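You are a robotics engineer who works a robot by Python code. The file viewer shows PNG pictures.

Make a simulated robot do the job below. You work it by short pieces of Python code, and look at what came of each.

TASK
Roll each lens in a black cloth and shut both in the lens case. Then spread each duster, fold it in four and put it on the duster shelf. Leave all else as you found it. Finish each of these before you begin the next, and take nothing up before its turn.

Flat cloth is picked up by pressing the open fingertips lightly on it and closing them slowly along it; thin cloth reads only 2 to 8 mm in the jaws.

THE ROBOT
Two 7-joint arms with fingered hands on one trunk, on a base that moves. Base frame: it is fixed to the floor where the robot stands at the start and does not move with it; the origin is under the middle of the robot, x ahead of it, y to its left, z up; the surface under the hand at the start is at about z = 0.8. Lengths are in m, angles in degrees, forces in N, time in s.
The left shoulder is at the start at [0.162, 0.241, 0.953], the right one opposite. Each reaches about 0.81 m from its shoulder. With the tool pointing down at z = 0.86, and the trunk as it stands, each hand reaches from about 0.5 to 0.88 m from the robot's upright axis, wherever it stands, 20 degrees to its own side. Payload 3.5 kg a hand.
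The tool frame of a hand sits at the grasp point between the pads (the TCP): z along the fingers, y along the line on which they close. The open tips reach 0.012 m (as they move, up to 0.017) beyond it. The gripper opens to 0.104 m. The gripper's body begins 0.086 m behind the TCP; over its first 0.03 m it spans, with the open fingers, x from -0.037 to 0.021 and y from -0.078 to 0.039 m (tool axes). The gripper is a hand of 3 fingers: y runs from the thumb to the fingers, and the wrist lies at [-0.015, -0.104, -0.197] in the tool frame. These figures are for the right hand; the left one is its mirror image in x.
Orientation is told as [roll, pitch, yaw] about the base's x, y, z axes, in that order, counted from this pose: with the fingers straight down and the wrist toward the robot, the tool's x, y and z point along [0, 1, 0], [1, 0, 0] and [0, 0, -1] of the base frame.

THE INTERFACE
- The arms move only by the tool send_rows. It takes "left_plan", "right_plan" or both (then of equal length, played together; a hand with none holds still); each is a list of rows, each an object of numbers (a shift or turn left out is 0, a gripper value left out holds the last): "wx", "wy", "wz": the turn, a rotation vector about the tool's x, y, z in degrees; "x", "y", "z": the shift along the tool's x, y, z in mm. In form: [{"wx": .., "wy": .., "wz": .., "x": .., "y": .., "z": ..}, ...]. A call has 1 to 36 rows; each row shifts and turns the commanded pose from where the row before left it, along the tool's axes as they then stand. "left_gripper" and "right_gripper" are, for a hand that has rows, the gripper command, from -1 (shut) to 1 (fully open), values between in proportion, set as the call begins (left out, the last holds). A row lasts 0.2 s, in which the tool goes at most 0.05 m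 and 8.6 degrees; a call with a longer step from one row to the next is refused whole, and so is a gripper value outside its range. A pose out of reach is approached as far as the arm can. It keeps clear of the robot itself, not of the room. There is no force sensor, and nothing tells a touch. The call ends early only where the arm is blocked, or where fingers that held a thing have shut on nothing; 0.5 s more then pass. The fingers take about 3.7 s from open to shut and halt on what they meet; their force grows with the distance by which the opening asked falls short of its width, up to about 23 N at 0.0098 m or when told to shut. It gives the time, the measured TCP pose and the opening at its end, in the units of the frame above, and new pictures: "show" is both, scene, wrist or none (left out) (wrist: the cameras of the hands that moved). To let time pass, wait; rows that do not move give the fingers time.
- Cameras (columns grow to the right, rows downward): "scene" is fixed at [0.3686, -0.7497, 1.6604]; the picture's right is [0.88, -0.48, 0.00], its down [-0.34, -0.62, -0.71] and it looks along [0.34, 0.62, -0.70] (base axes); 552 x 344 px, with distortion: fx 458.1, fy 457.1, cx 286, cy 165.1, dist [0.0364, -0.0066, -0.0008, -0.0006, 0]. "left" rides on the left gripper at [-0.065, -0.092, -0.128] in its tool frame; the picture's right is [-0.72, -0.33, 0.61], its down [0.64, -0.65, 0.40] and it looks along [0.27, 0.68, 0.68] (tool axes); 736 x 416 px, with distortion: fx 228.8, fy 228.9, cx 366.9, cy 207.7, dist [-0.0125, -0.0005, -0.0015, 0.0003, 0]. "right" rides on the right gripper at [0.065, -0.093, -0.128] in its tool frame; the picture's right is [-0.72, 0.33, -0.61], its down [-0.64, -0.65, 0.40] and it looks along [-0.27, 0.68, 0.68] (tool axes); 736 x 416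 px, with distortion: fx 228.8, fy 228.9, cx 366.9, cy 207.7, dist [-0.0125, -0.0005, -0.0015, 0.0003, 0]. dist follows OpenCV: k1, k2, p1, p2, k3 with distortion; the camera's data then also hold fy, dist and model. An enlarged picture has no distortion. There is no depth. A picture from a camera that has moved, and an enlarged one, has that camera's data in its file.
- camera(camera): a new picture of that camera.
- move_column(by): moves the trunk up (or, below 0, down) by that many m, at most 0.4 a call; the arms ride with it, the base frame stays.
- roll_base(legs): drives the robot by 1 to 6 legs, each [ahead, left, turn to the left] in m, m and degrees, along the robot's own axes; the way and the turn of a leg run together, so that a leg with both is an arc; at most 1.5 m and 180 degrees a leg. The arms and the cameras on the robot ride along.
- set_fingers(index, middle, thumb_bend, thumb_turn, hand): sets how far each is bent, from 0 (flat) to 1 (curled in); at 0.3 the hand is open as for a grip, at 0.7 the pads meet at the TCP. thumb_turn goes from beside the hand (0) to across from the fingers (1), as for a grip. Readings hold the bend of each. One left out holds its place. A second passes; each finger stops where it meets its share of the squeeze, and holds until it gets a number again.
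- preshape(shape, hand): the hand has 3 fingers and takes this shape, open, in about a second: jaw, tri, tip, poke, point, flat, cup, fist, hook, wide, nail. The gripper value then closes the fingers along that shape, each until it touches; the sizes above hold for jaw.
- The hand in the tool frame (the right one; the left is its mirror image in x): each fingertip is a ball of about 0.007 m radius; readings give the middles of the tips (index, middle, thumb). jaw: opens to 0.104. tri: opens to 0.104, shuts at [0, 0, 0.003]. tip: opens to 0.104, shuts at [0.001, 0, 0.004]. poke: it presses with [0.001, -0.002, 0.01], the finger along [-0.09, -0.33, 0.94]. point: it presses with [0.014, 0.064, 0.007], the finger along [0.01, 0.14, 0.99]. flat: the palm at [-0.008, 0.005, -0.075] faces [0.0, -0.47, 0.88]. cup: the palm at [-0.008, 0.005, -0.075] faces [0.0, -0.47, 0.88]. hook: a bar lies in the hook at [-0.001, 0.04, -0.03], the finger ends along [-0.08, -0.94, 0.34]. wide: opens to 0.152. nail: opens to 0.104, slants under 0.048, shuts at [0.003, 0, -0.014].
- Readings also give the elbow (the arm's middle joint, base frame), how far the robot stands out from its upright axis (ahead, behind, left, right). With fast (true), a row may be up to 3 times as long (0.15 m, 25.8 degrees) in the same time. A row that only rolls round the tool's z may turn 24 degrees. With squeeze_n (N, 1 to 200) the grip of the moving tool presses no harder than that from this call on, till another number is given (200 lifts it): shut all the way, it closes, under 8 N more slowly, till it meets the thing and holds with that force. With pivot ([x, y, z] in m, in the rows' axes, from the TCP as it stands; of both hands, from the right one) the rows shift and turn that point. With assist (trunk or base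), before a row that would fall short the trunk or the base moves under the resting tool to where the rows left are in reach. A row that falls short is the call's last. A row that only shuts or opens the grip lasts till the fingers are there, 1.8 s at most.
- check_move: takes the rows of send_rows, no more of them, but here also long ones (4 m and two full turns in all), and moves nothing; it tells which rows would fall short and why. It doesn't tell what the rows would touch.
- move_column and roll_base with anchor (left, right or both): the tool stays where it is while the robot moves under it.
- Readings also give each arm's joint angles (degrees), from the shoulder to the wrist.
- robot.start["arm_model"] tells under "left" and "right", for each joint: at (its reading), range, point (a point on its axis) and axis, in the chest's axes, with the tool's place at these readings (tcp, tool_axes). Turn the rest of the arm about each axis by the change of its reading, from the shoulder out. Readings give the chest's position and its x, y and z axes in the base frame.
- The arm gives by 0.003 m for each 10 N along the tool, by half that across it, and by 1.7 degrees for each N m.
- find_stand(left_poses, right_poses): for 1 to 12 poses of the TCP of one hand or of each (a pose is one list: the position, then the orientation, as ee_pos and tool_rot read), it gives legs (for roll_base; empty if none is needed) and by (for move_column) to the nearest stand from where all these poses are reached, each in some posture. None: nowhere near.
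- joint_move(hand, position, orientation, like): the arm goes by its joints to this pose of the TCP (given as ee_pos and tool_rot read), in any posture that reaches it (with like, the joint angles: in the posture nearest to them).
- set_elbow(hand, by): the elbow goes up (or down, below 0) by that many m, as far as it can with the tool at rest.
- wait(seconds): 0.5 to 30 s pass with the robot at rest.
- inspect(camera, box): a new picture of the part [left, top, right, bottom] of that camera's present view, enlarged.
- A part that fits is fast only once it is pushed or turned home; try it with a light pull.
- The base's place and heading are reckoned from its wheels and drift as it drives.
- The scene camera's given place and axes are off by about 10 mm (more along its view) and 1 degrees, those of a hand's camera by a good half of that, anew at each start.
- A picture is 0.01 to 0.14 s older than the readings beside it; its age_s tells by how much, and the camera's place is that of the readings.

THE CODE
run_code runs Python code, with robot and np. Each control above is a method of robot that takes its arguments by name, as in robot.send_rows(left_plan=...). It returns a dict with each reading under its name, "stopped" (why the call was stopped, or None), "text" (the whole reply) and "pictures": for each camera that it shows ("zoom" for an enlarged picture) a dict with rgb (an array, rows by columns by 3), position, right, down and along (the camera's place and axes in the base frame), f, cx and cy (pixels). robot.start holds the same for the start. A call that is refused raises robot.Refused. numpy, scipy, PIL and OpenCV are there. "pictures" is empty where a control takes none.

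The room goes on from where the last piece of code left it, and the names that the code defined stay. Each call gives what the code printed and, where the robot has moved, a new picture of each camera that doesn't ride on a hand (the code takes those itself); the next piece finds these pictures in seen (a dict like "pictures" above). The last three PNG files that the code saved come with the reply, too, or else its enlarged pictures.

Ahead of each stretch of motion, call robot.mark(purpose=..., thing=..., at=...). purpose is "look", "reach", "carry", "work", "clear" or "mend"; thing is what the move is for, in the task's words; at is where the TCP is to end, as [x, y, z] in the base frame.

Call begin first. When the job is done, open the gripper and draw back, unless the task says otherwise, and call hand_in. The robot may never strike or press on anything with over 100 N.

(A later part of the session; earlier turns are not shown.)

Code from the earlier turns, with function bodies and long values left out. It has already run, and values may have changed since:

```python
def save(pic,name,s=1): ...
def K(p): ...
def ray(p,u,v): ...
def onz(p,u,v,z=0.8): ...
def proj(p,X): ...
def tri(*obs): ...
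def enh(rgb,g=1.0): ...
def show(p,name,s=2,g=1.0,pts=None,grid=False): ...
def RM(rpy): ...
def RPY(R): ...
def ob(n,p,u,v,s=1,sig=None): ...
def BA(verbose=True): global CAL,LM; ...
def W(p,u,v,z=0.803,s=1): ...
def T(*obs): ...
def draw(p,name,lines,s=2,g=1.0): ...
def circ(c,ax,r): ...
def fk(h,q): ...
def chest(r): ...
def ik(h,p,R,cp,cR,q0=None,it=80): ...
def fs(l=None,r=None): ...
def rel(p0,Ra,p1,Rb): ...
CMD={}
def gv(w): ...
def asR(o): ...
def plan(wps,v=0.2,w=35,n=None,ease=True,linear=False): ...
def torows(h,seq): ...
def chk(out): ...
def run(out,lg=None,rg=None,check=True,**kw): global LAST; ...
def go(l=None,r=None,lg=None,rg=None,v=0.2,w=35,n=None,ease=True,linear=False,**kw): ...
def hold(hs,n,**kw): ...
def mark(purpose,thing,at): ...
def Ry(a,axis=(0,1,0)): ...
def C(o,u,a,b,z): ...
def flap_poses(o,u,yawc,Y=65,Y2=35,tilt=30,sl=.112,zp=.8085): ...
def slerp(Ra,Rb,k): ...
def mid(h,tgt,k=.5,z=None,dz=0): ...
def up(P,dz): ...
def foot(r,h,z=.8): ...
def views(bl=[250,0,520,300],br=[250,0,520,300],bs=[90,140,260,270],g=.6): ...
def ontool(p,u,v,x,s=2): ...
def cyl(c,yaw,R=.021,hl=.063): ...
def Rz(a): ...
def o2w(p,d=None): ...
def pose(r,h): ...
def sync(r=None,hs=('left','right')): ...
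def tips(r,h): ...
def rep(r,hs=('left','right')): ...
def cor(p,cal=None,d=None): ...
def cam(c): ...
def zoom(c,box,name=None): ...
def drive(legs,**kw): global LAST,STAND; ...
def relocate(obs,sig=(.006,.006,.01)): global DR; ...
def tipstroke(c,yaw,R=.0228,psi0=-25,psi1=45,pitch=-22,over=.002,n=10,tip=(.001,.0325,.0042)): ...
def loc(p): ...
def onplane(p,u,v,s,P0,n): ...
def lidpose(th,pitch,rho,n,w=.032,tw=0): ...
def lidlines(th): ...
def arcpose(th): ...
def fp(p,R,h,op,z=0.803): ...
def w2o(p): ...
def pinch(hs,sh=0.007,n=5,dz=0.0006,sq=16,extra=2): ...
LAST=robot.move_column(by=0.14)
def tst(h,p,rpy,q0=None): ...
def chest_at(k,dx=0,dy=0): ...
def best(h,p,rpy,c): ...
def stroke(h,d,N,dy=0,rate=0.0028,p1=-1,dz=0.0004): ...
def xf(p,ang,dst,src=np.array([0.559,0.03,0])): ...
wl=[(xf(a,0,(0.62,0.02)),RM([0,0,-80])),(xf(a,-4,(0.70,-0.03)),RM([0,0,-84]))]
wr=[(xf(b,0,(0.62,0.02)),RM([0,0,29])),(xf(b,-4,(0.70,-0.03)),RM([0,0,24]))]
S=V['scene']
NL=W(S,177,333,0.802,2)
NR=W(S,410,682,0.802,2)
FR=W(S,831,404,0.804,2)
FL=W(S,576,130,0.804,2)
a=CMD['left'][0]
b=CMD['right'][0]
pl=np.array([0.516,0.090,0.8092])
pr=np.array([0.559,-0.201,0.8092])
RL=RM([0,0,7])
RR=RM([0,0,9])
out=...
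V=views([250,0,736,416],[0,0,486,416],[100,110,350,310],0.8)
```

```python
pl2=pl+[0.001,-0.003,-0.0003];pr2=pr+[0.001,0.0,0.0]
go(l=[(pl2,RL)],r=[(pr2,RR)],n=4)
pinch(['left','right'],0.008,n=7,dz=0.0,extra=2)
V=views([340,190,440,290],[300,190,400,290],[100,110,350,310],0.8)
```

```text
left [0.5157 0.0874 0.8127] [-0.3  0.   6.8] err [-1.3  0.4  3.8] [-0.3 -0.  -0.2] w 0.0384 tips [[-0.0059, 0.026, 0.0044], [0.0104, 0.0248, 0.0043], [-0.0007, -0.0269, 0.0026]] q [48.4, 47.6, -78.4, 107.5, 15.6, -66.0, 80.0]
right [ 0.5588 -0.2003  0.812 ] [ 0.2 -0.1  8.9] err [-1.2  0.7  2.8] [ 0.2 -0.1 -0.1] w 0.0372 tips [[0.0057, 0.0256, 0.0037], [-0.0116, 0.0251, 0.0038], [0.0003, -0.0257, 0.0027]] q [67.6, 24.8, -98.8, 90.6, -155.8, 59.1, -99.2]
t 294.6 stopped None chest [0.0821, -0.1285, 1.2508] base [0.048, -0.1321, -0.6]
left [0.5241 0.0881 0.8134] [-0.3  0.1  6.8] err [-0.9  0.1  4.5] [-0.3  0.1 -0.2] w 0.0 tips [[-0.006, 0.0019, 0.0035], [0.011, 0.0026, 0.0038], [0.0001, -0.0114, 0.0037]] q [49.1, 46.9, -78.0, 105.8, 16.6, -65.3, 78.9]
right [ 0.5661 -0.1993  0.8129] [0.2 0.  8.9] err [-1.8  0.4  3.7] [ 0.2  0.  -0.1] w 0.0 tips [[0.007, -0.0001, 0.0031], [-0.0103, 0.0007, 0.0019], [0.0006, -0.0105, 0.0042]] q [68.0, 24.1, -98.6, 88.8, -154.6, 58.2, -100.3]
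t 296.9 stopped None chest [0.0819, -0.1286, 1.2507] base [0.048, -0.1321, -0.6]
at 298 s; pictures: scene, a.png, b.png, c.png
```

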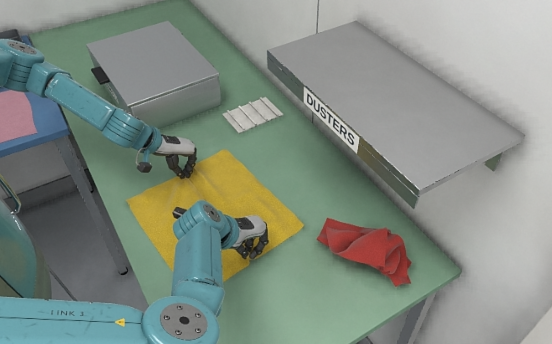

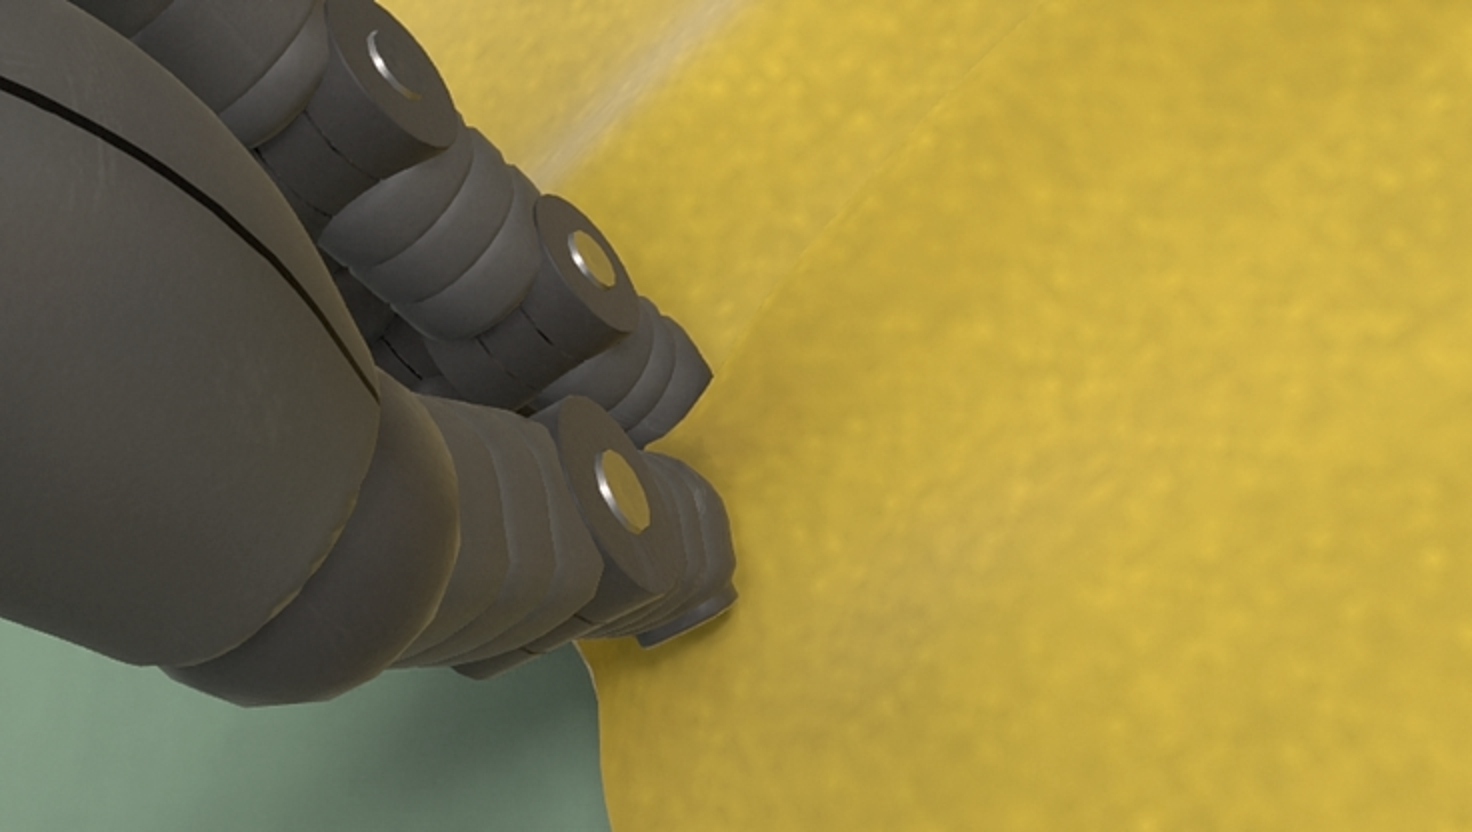

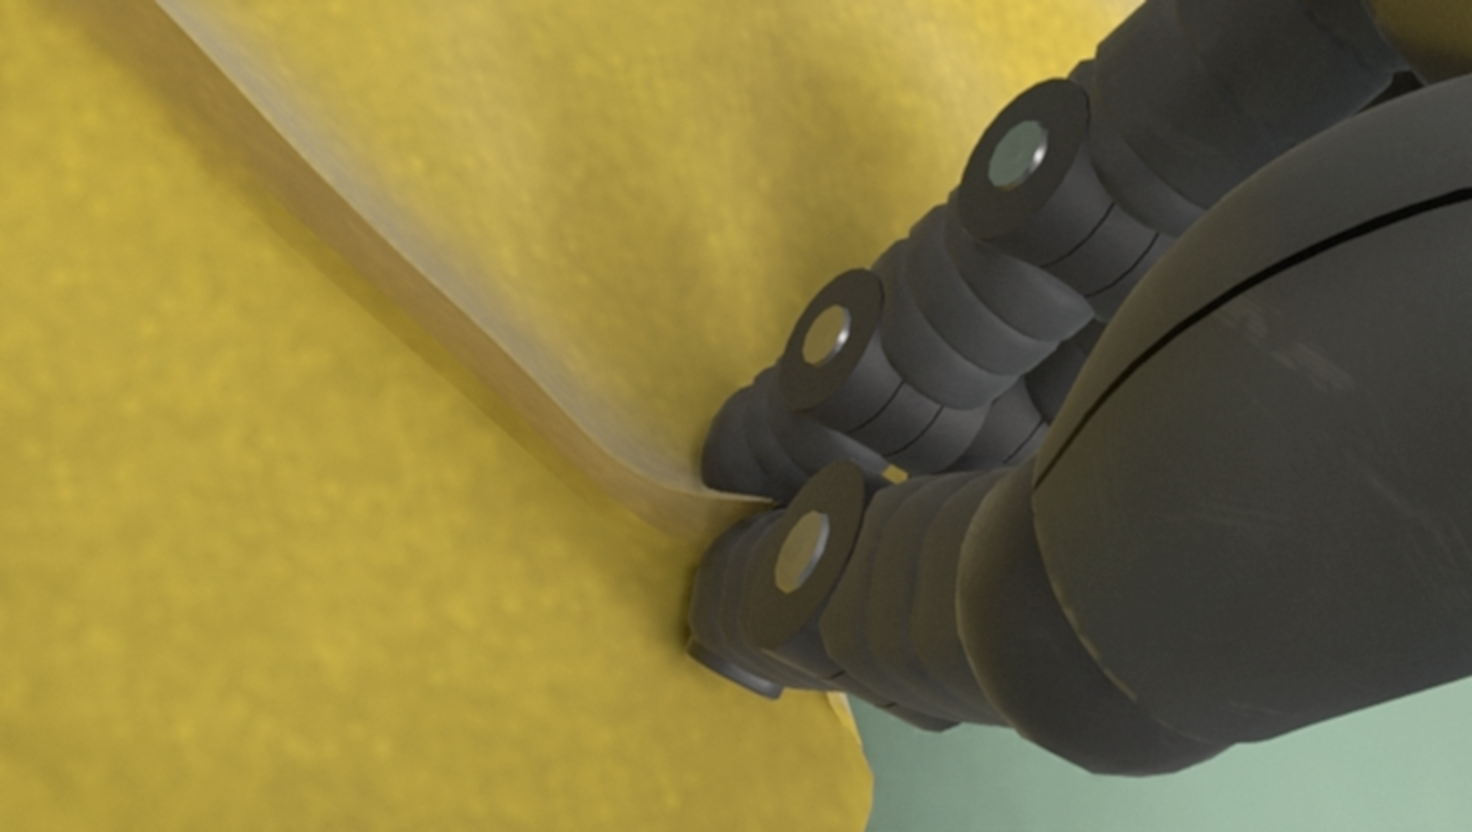

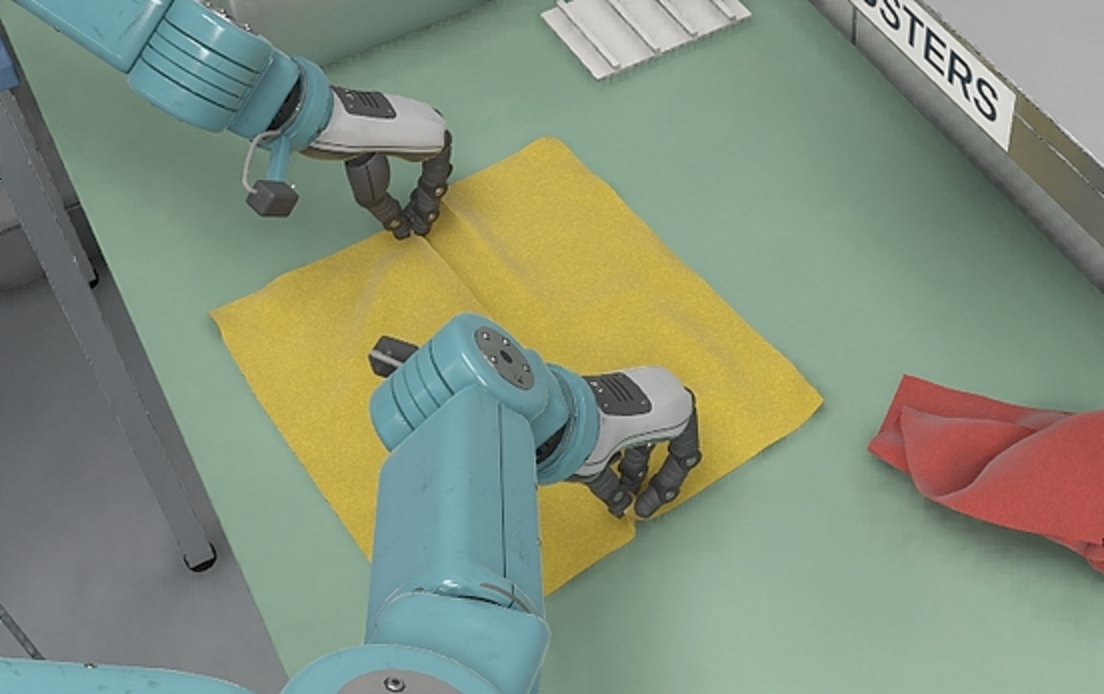

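```python
def pair(c,phi,hs,z,yl,yr,pl=0,pr=None):
    u=np.array([np.cos(np.radians(phi)),np.sin(np.radians(phi)),0]);c=np.array([c[0],c[1],z])
    return (c+u*hs,RM([0,pl,yl])),(c-u*hs,RM([0,pl if pr is None else pr,yr]))
def pw(L): return {'left':[a for a,b in L],'right':[b for a,b in L]}
a=CMD['left'][0];b=CMD['right'][0];c0=(a+b)/2;hs=np.linalg.norm(a-b)/2;phi0=np.degrees(np.arctan2(*(a-b)[[1,0]]));print(c0,hs,phi0)
L=[pair(c0,phi0,hs,0.84,7,9),pair(c0+[-0.008,-0.01,0],phi0+3,hs+0.002,0.935,8,12,2),pair((0.478,-0.135),121,hs+0.002,0.988,16,24,10,4)]
out=plan(pw(L),v=0.15);print(len(out['left']),chk(out))
mark('work','yellow duster',L[-1][1][0])
run(out)
V=views([300,0,736,416],[0,0,436,416],[100,110,350,310],0.8)
```

```text
[ 0.5464 -0.0559  0.8091] 0.14545665137734962 98.49232056652492
12 ['every row is in reach']
left [ 0.4014 -0.0072  0.9902] [-0.2 10.3 15.9] err [-0.7  1.4  2.2] [-0.3  0.2 -0. ] w 0.0 tips [[-0.0019, 0.003, 0.0043], [0.0136, 0.002, 0.0041], [0.0036, -0.0071, 0.0026]] q [74.6, 36.3, -80.8, 138.1, 50.5, -109.9, 108.2]
right [ 0.5524 -0.2605  0.9894] [ 0.   4.2 23.9] err [-1.6  0.9  1.4] [-0.1  0.2 -0.1] w 0.0 tips [[0.008, -0.0005, 0.0032], [-0.0104, -0.0014, 0.002], [0.0014, -0.0101, 0.0045]] q [88.0, 43.1, -91.2, 110.1, -122.1, 63.2, -129.5]
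t 301.1 stopped None chest [0.0829, -0.1284, 1.2508] base [0.048, -0.1321, -0.6]
at 302 s; pictures: scene, a.png, b.png, c.png
```

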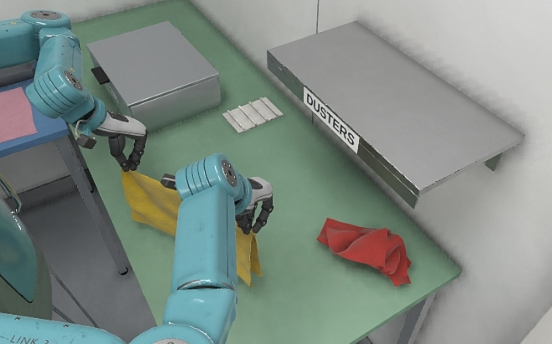

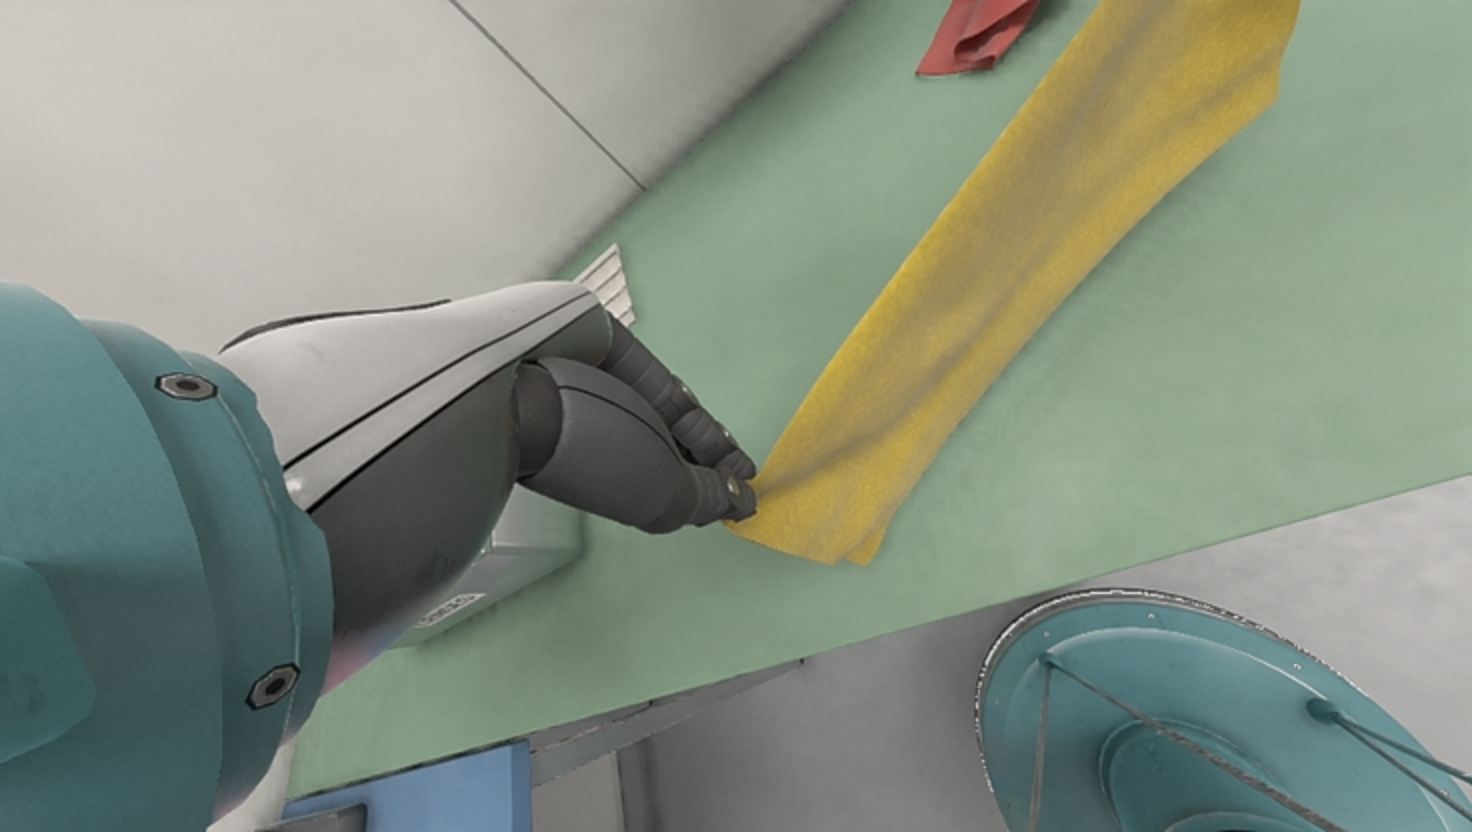

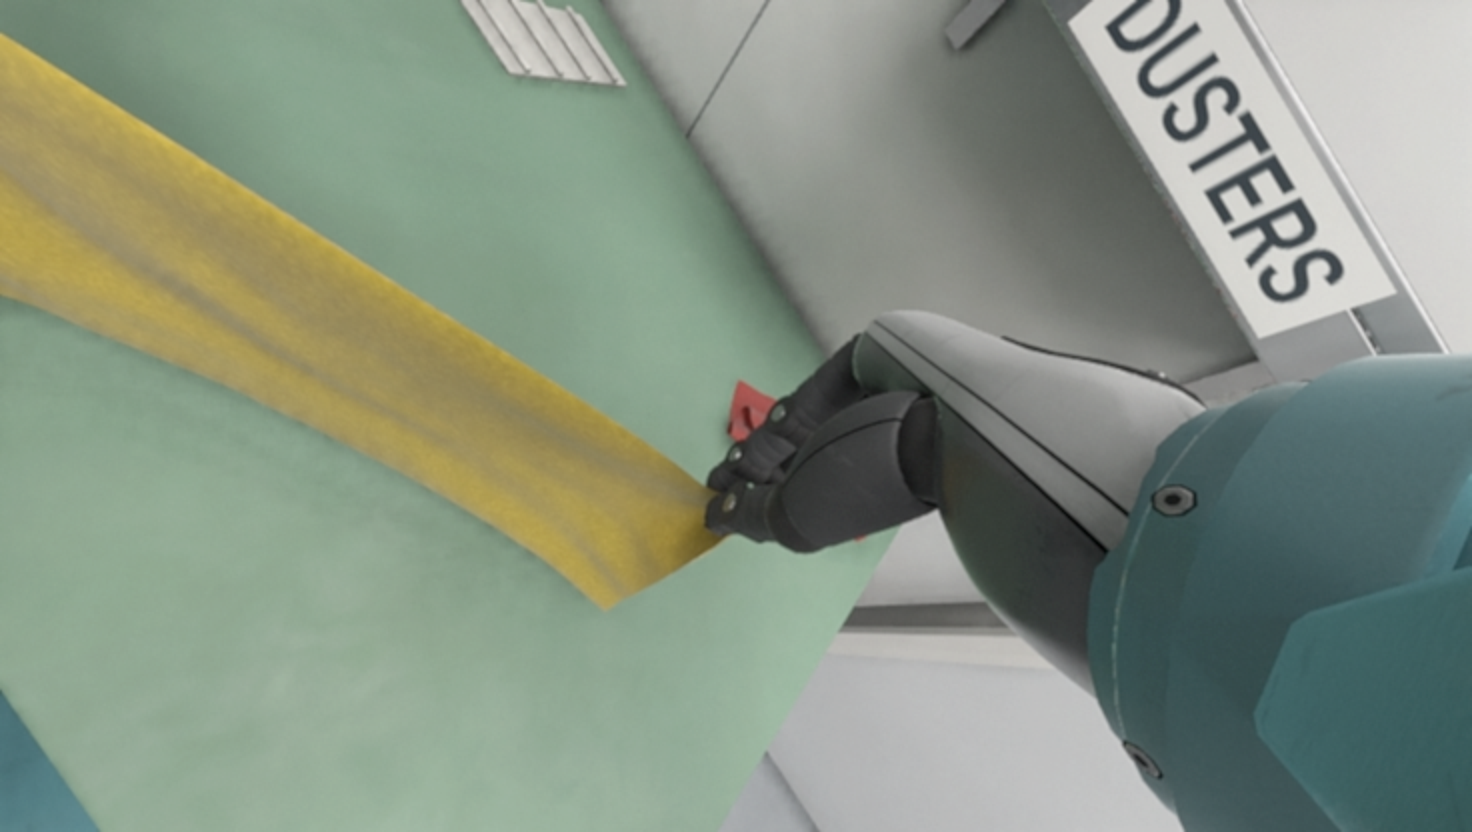

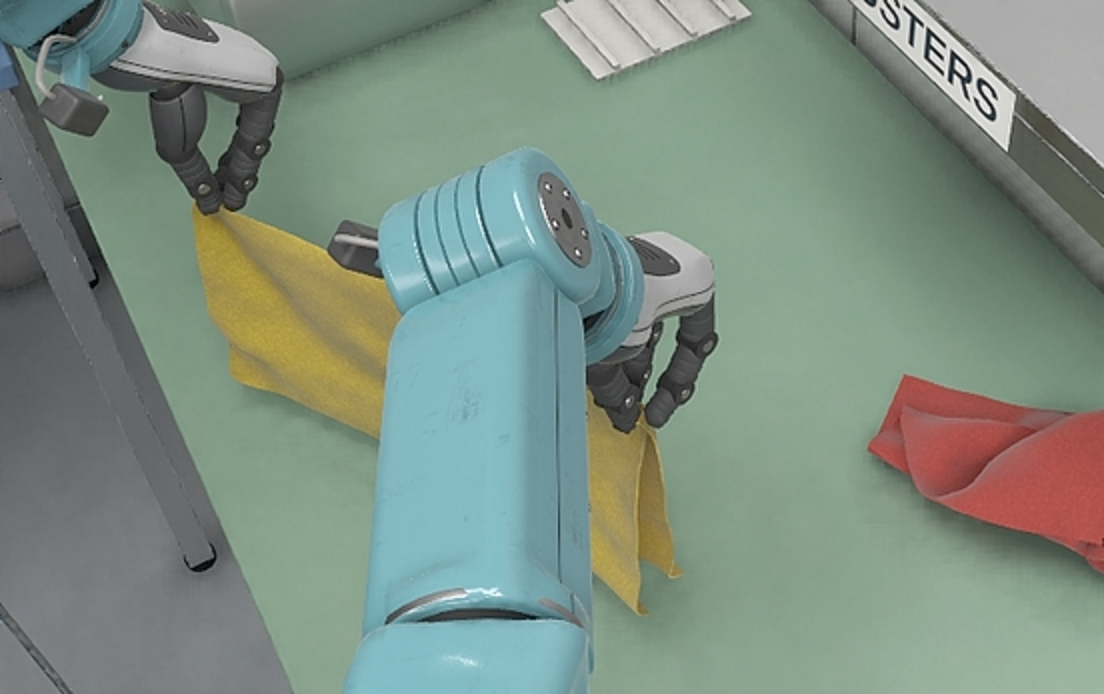

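```python
c1=np.array([0.478,-0.135]);dv=np.array([np.cos(np.radians(29)),np.sin(np.radians(29))])
h2=hs+0.002
L=[pair(c1+dv*0.022,121,h2,0.963,16,24,8,3),pair(c1+dv*0.075,120.5,h2,0.917,17,23,5,2),pair(c1+dv*0.135,120,h2,0.862,18,21,2,0),pair(c1+dv*0.178,119.5,h2,0.820,18,18,0,0)]
out=plan(pw(L),v=0.12);print(len(out['left']),chk(out),L[-1][0][0],L[-1][1][0])
mark('work','yellow duster',L[-1][1][0])
run(out)
V=views([300,0,736,416],[0,0,436,416],[100,110,350,310],0.8)
```

```text
13 ['every row is in reach'] [0.5611 0.0796 0.82  ] [ 0.7063 -0.177   0.82  ]
left [0.5592 0.0806 0.8209] [-0.   0.5 17.7] err [-1.8  1.   0.9] [-0.2  0.5 -0.3] w 0.0 tips [[-0.0019, 0.003, 0.0043], [0.0136, 0.002, 0.0041], [0.0036, -0.0071, 0.0026]] q [64.4, 40.4, -92.8, 98.3, 23.5, -69.8, 93.8]
right [ 0.7044 -0.1768  0.8205] [ 0.2  0.4 17.9] err [-1.9  0.2  0.5] [ 0.1  0.4 -0.1] w 0.0 tips [[0.008, -0.0005, 0.0032], [-0.0107, -0.0009, 0.0032], [0.0014, -0.0101, 0.0045]] q [71.5, 0.0, -91.9, 30.8, -117.6, 34.1, -153.6]
t 305.4 stopped None chest [0.0831, -0.1283, 1.2503] base [0.048, -0.1321, -0.6]
at 305 s; pictures: scene, a.png, b.png, c.png
```

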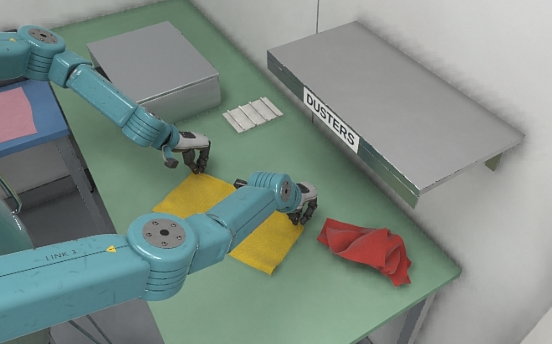

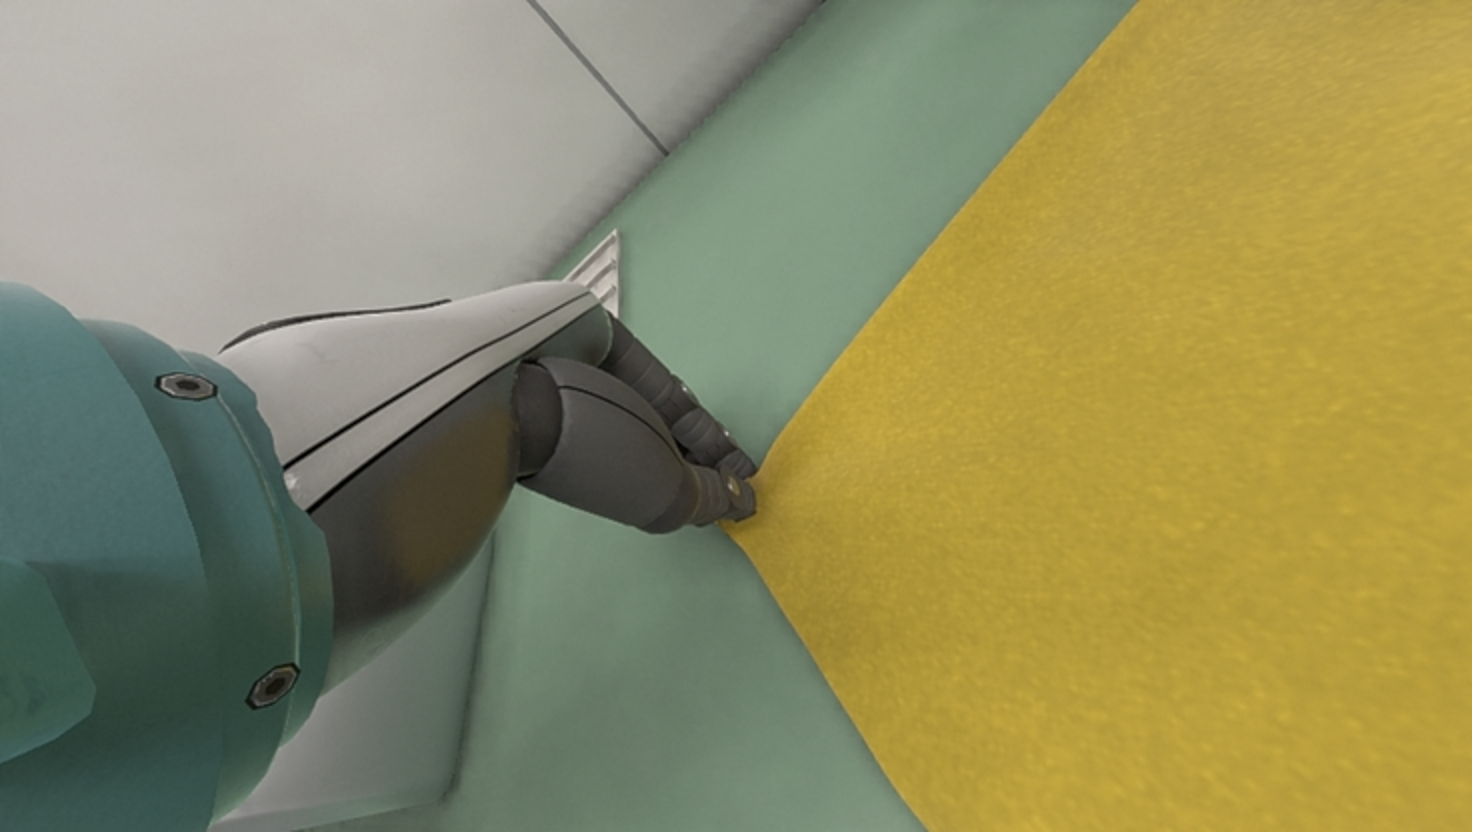

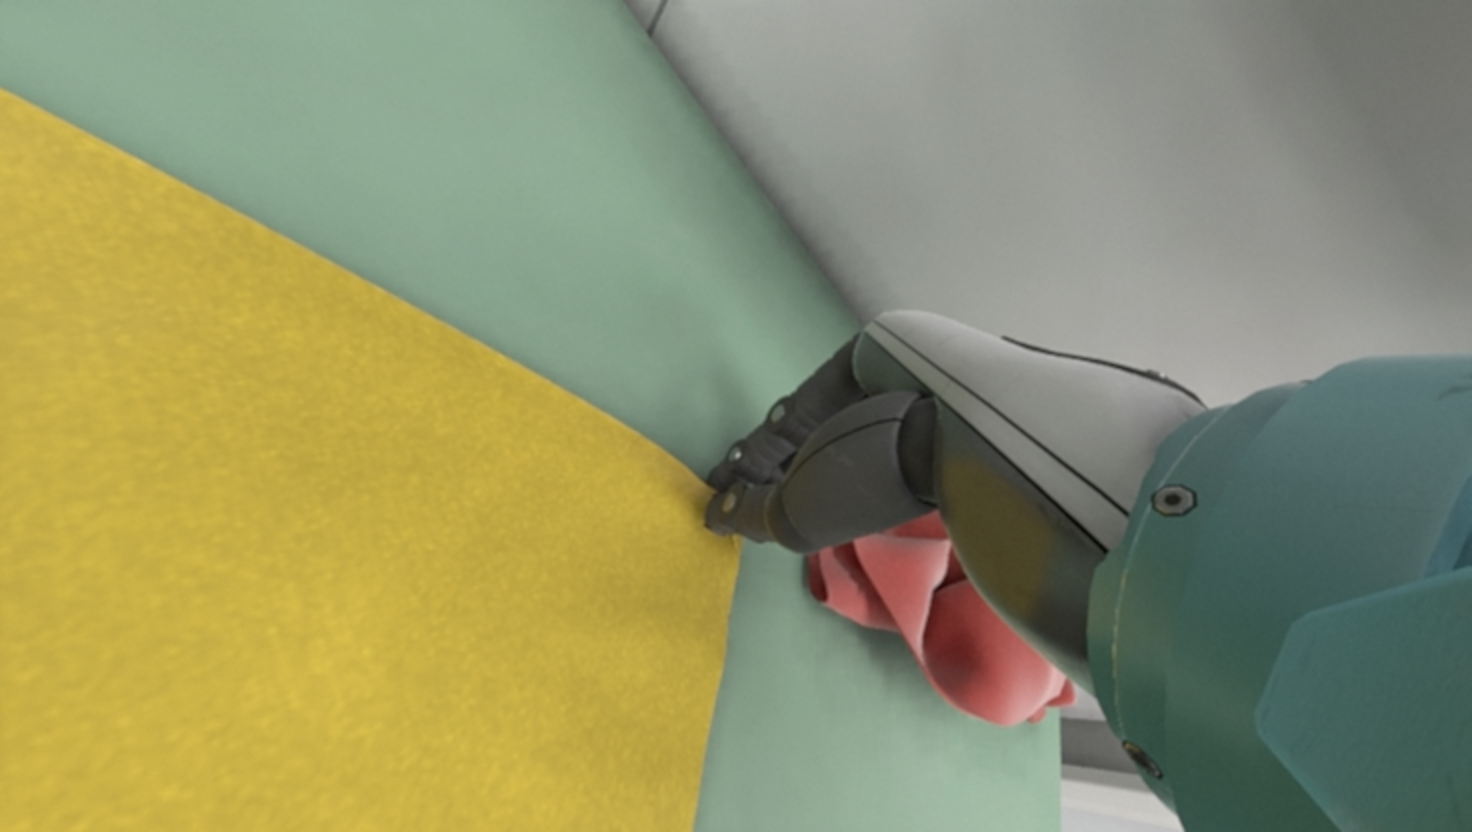

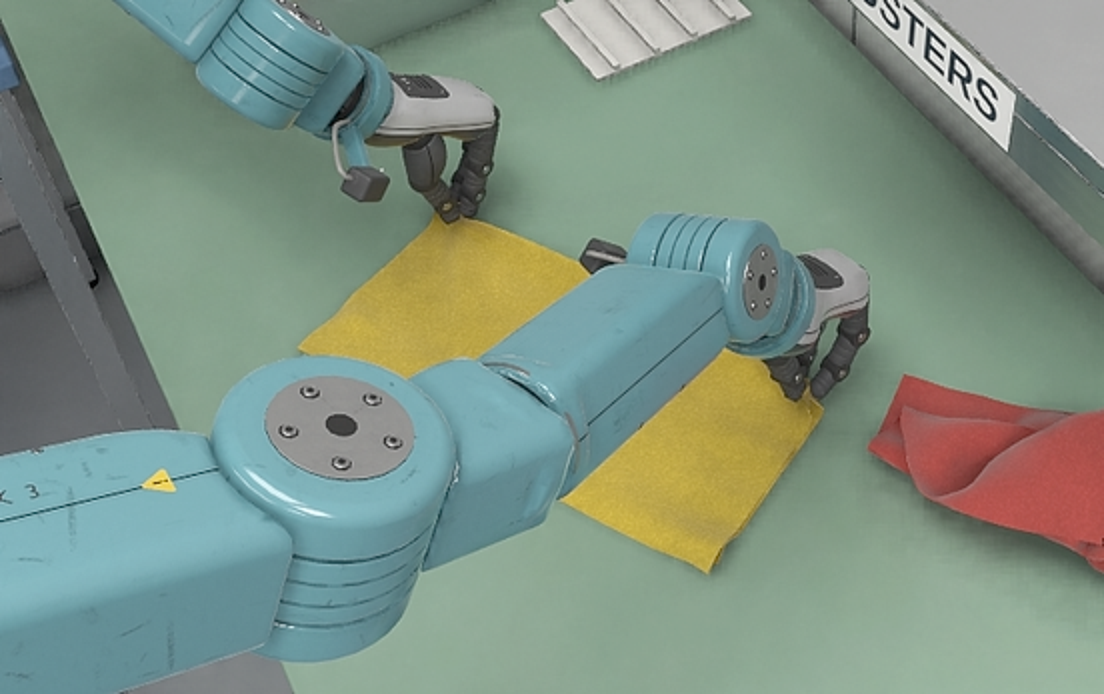

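```python
S=V['scene']
A_=W(S,299,348,0.804,2);B_=W(S,709,572,0.804,2);print(A_,B_,np.linalg.norm(A_-B_))
print(W(S,824,405,0.81,2),W(S,437,213,0.812,2),W(S,560,258,0.806,2),W(S,562,498,0.804,2),W(S,410,378,0.804,2))
mo=(A_+B_)/2;u=(A_-B_)/np.linalg.norm(A_-B_);v=np.array([u[1],-u[0],0]);print(mo,np.degrees(np.arctan2(v[1],v[0])))
c=chest(LAST)
pr=mo+v*0.028;pl=mo+v*0.142
print(pl,pr)
for h,p,yw in [('left',pl,-75),('left',pl,-80),('right',pr,-35),('right',pr,-42)]:
    b=best(h,[p[0],p[1],0.815],[0,0,yw],c);print(h,yw,round(b[0],1),b[1].round(0))
# shelf poses
for dx in [0,0.04]:
  cc=(c[0]+[dx,0,0],c[1])
  for x,z,pt in [(0.75,1.365,-30),(0.75,1.365,-50),(0.83,1.28,-40),(0.905,1.20,-40),(0.905,1.20,-55),(0.91,1.365,-55)]:
    print(dx,x,z,pt,[round(best(h,[x,y,z],[0,pt,yw],cc)[0],1) for h,y,yw in [('left',-0.07,-18),('right',-0.19,18),('left',-0.27,-25),('right',-0.39,10)]])
```

```text
[0.4181 0.0255 0.804 ] [ 0.5845 -0.2679  0.804 ] 0.3373645726814125
[ 0.7075 -0.197   0.81  ] [0.5457 0.0928 0.812 ] [0.6088 0.0124 0.806 ] [ 0.5275 -0.1751  0.804 ] [ 0.4761 -0.0367  0.804 ]
[ 0.5013 -0.1212  0.804 ] 29.567337287441717
[ 0.6248 -0.0512  0.804 ] [ 0.5257 -0.1074  0.804 ]
left -75 36.3 [ 65.  13. -74.  41.  98. -52. -64.]
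left -80 31.9 [ 64.   9. -63.  34.  92. -59. -73.]
right -35 14.7 [  77.   -8. -116.   69. -132.   84.  -51.]
right -42 12.4 [  76.  -11. -115.   65. -130.   87.  -48.]
0 0.75 1.365 -30 [np.float64(37.3), np.float64(25.0), np.float64(-26.9), np.float64(13.5)]
0 0.75 1.365 -50 [np.float64(47.1), np.float64(20.9), np.float64(14.9), np.float64(30.8)]
0 0.83 1.28 -40 [np.float64(33.6), np.float64(33.3), np.float64(-48.1), np.float64(19.7)]
0 0.905 1.2 -40 [np.float64(-33.6), np.float64(-50.7), np.float64(-97.0), np.float64(-53.1)]
0 0.905 1.2 -55 [np.float64(-19.9), np.float64(-22.3), np.float64(-87.0), np.float64(-12.0)]
0 0.91 1.365 -55 [np.float64(-39.9), np.float64(-44.2), np.float64(-100.8), np.float64(-36.6)]
0.04 0.75 1.365 -30 [np.float64(43.5), np.float64(35.7), np.float64(6.1), np.float64(21.9)]
0.04 0.75 1.365 -50 [np.float64(51.5), np.float64(18.5), np.float64(20.6), np.float64(28.1)]
0.04 0.83 1.28 -40 [np.float64(41.9), np.float64(35.1), np.float64(-5.9), np.float64(39.5)]
0.04 0.905 1.2 -40 [np.float64(22.1), np.float64(0.8), np.float64(-58.5), np.float64(0.0)]
0.04 0.905 1.2 -55 [np.float64(30.0), np.float64(-1.3), np.float64(-105.3), np.float64(14.5)]
0.04 0.91 1.365 -55 [np.float64(-3.4), np.float64(-29.3), np.float64(-65.3), np.float64(4.8)]
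at 305 s; pictures: none, as the robot has not moved
```

```python
Z1=zoom('scene',[235,205,315,280]);Z2=zoom('scene',[140,160,215,225])
show(Z1,'a.png',2,0.8);show(Z2,'b.png',2,0.8)
```

```text
at 305 s; pictures: a.png, b.png
```

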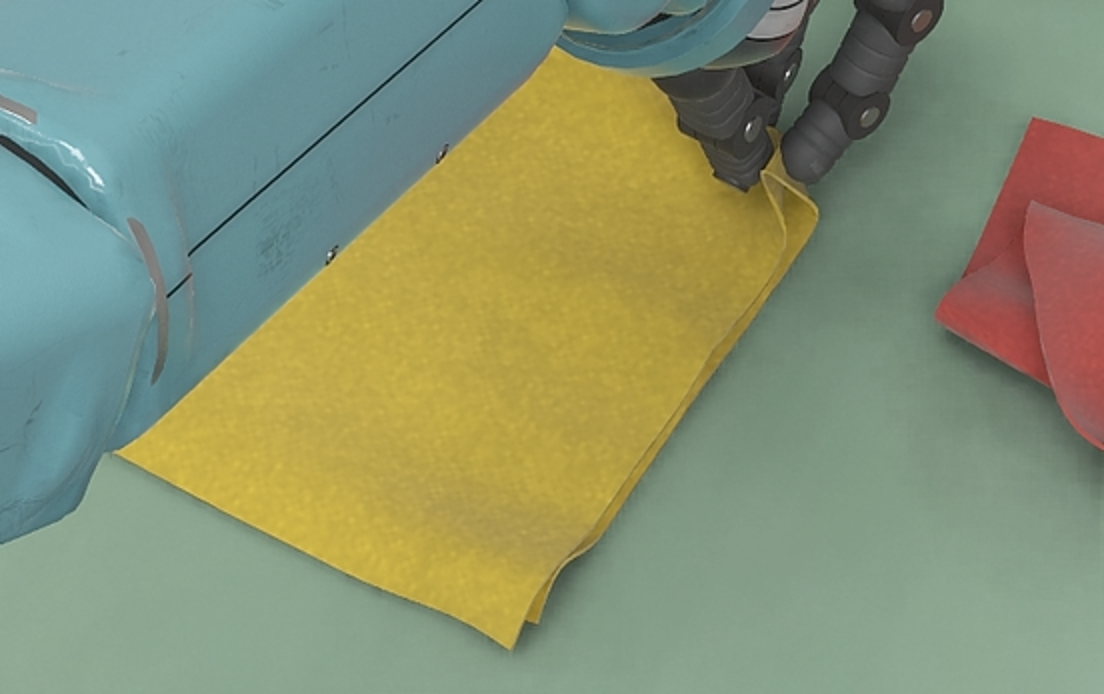

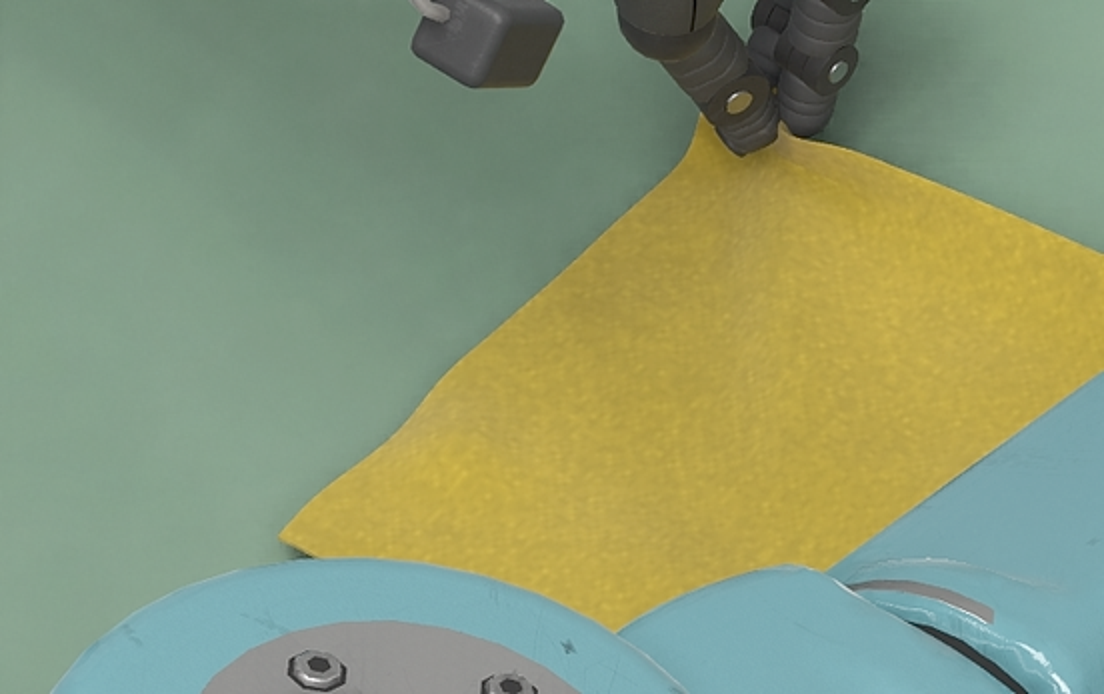

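```python
a=CMD['left'][0];b=CMD['right'][0];Ra=CMD['left'][1];Rb=CMD['right'][1]
pr=mo+v*0.027;pl=mo+v*0.143;pr[2]=pl[2]=0.8118
RL=RM([0,0,-82]);RR=RM([0,0,-36])
d3=np.array([dv[0],dv[1],0])
pre={'left':[(a+d3*0.001,Ra),(a+d3*0.002,Ra),(a+d3*0.003+[0,0,0.004],Ra)],'right':[(b+d3*0.001,Rb),(b+d3*0.002,Rb),(b+d3*0.003+[0,0,0.004],Rb)]}
sv=dict(CMD)
for h in pre: CMD[h]=pre[h][-1]
out=plan({'left':[(a+[0.004,-0.002,0.03],[0,0,10]),([0.60,0.03,0.865],[0,0,-40]),(pl+[0,0,0.032],RL)],
 'right':[(b+[-0.004,0,0.03],[0,0,14]),([0.60,-0.15,0.865],[0,0,-12]),(pr+[0,0,0.032],RR)]},v=0.16,w=40)
CMD.update(sv)
out={h:pre[h]+out[h] for h in out}
print(len(out['left']),chk(out))
mark('reach','yellow duster',pr)
run(out,lg=gv(0.046),rg=gv(0.046))
V=views([250,0,736,416],[0,0,486,416],[100,110,350,310],0.8)
draw(V['left'],'a.png',fp(pl,RL,'left',0.046,0.805),2,0.8);draw(V['right'],'b.png',fp(pr,RR,'right',0.046,0.805),2,0.8)
```

```text
18 ['every row is in reach']
left [ 0.6233 -0.0497  0.8443] [ -0.5   0.  -82.2] err [-2.4  1.   0.5] [-0.1  0.5 -0.2] w 0.0453 tips [[-0.006, 0.0301, 0.0035], [0.0109, 0.0301, 0.0042], [0.0001, -0.0312, 0.0034]] q [73.2, 13.9, -88.3, 40.7, 115.6, -54.2, -71.5]
right [ 0.5234 -0.1077  0.8443] [ -0.2  -0.1 -36.4] err [-1.3  0.2  0.5] [-0.2  0.  -0.4] w 0.0456 tips [[0.0056, 0.0304, 0.0044], [-0.0115, 0.03, 0.0037], [-0.0002, -0.0303, 0.0025]] q [67.4, -3.8, -95.9, 74.3, -148.5, 98.0, -60.7]
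t 309.5 stopped None chest [0.083, -0.1284, 1.2502] base [0.048, -0.1321, -0.6]
at 309 s; pictures: scene, c.png, a.png, b.png
```

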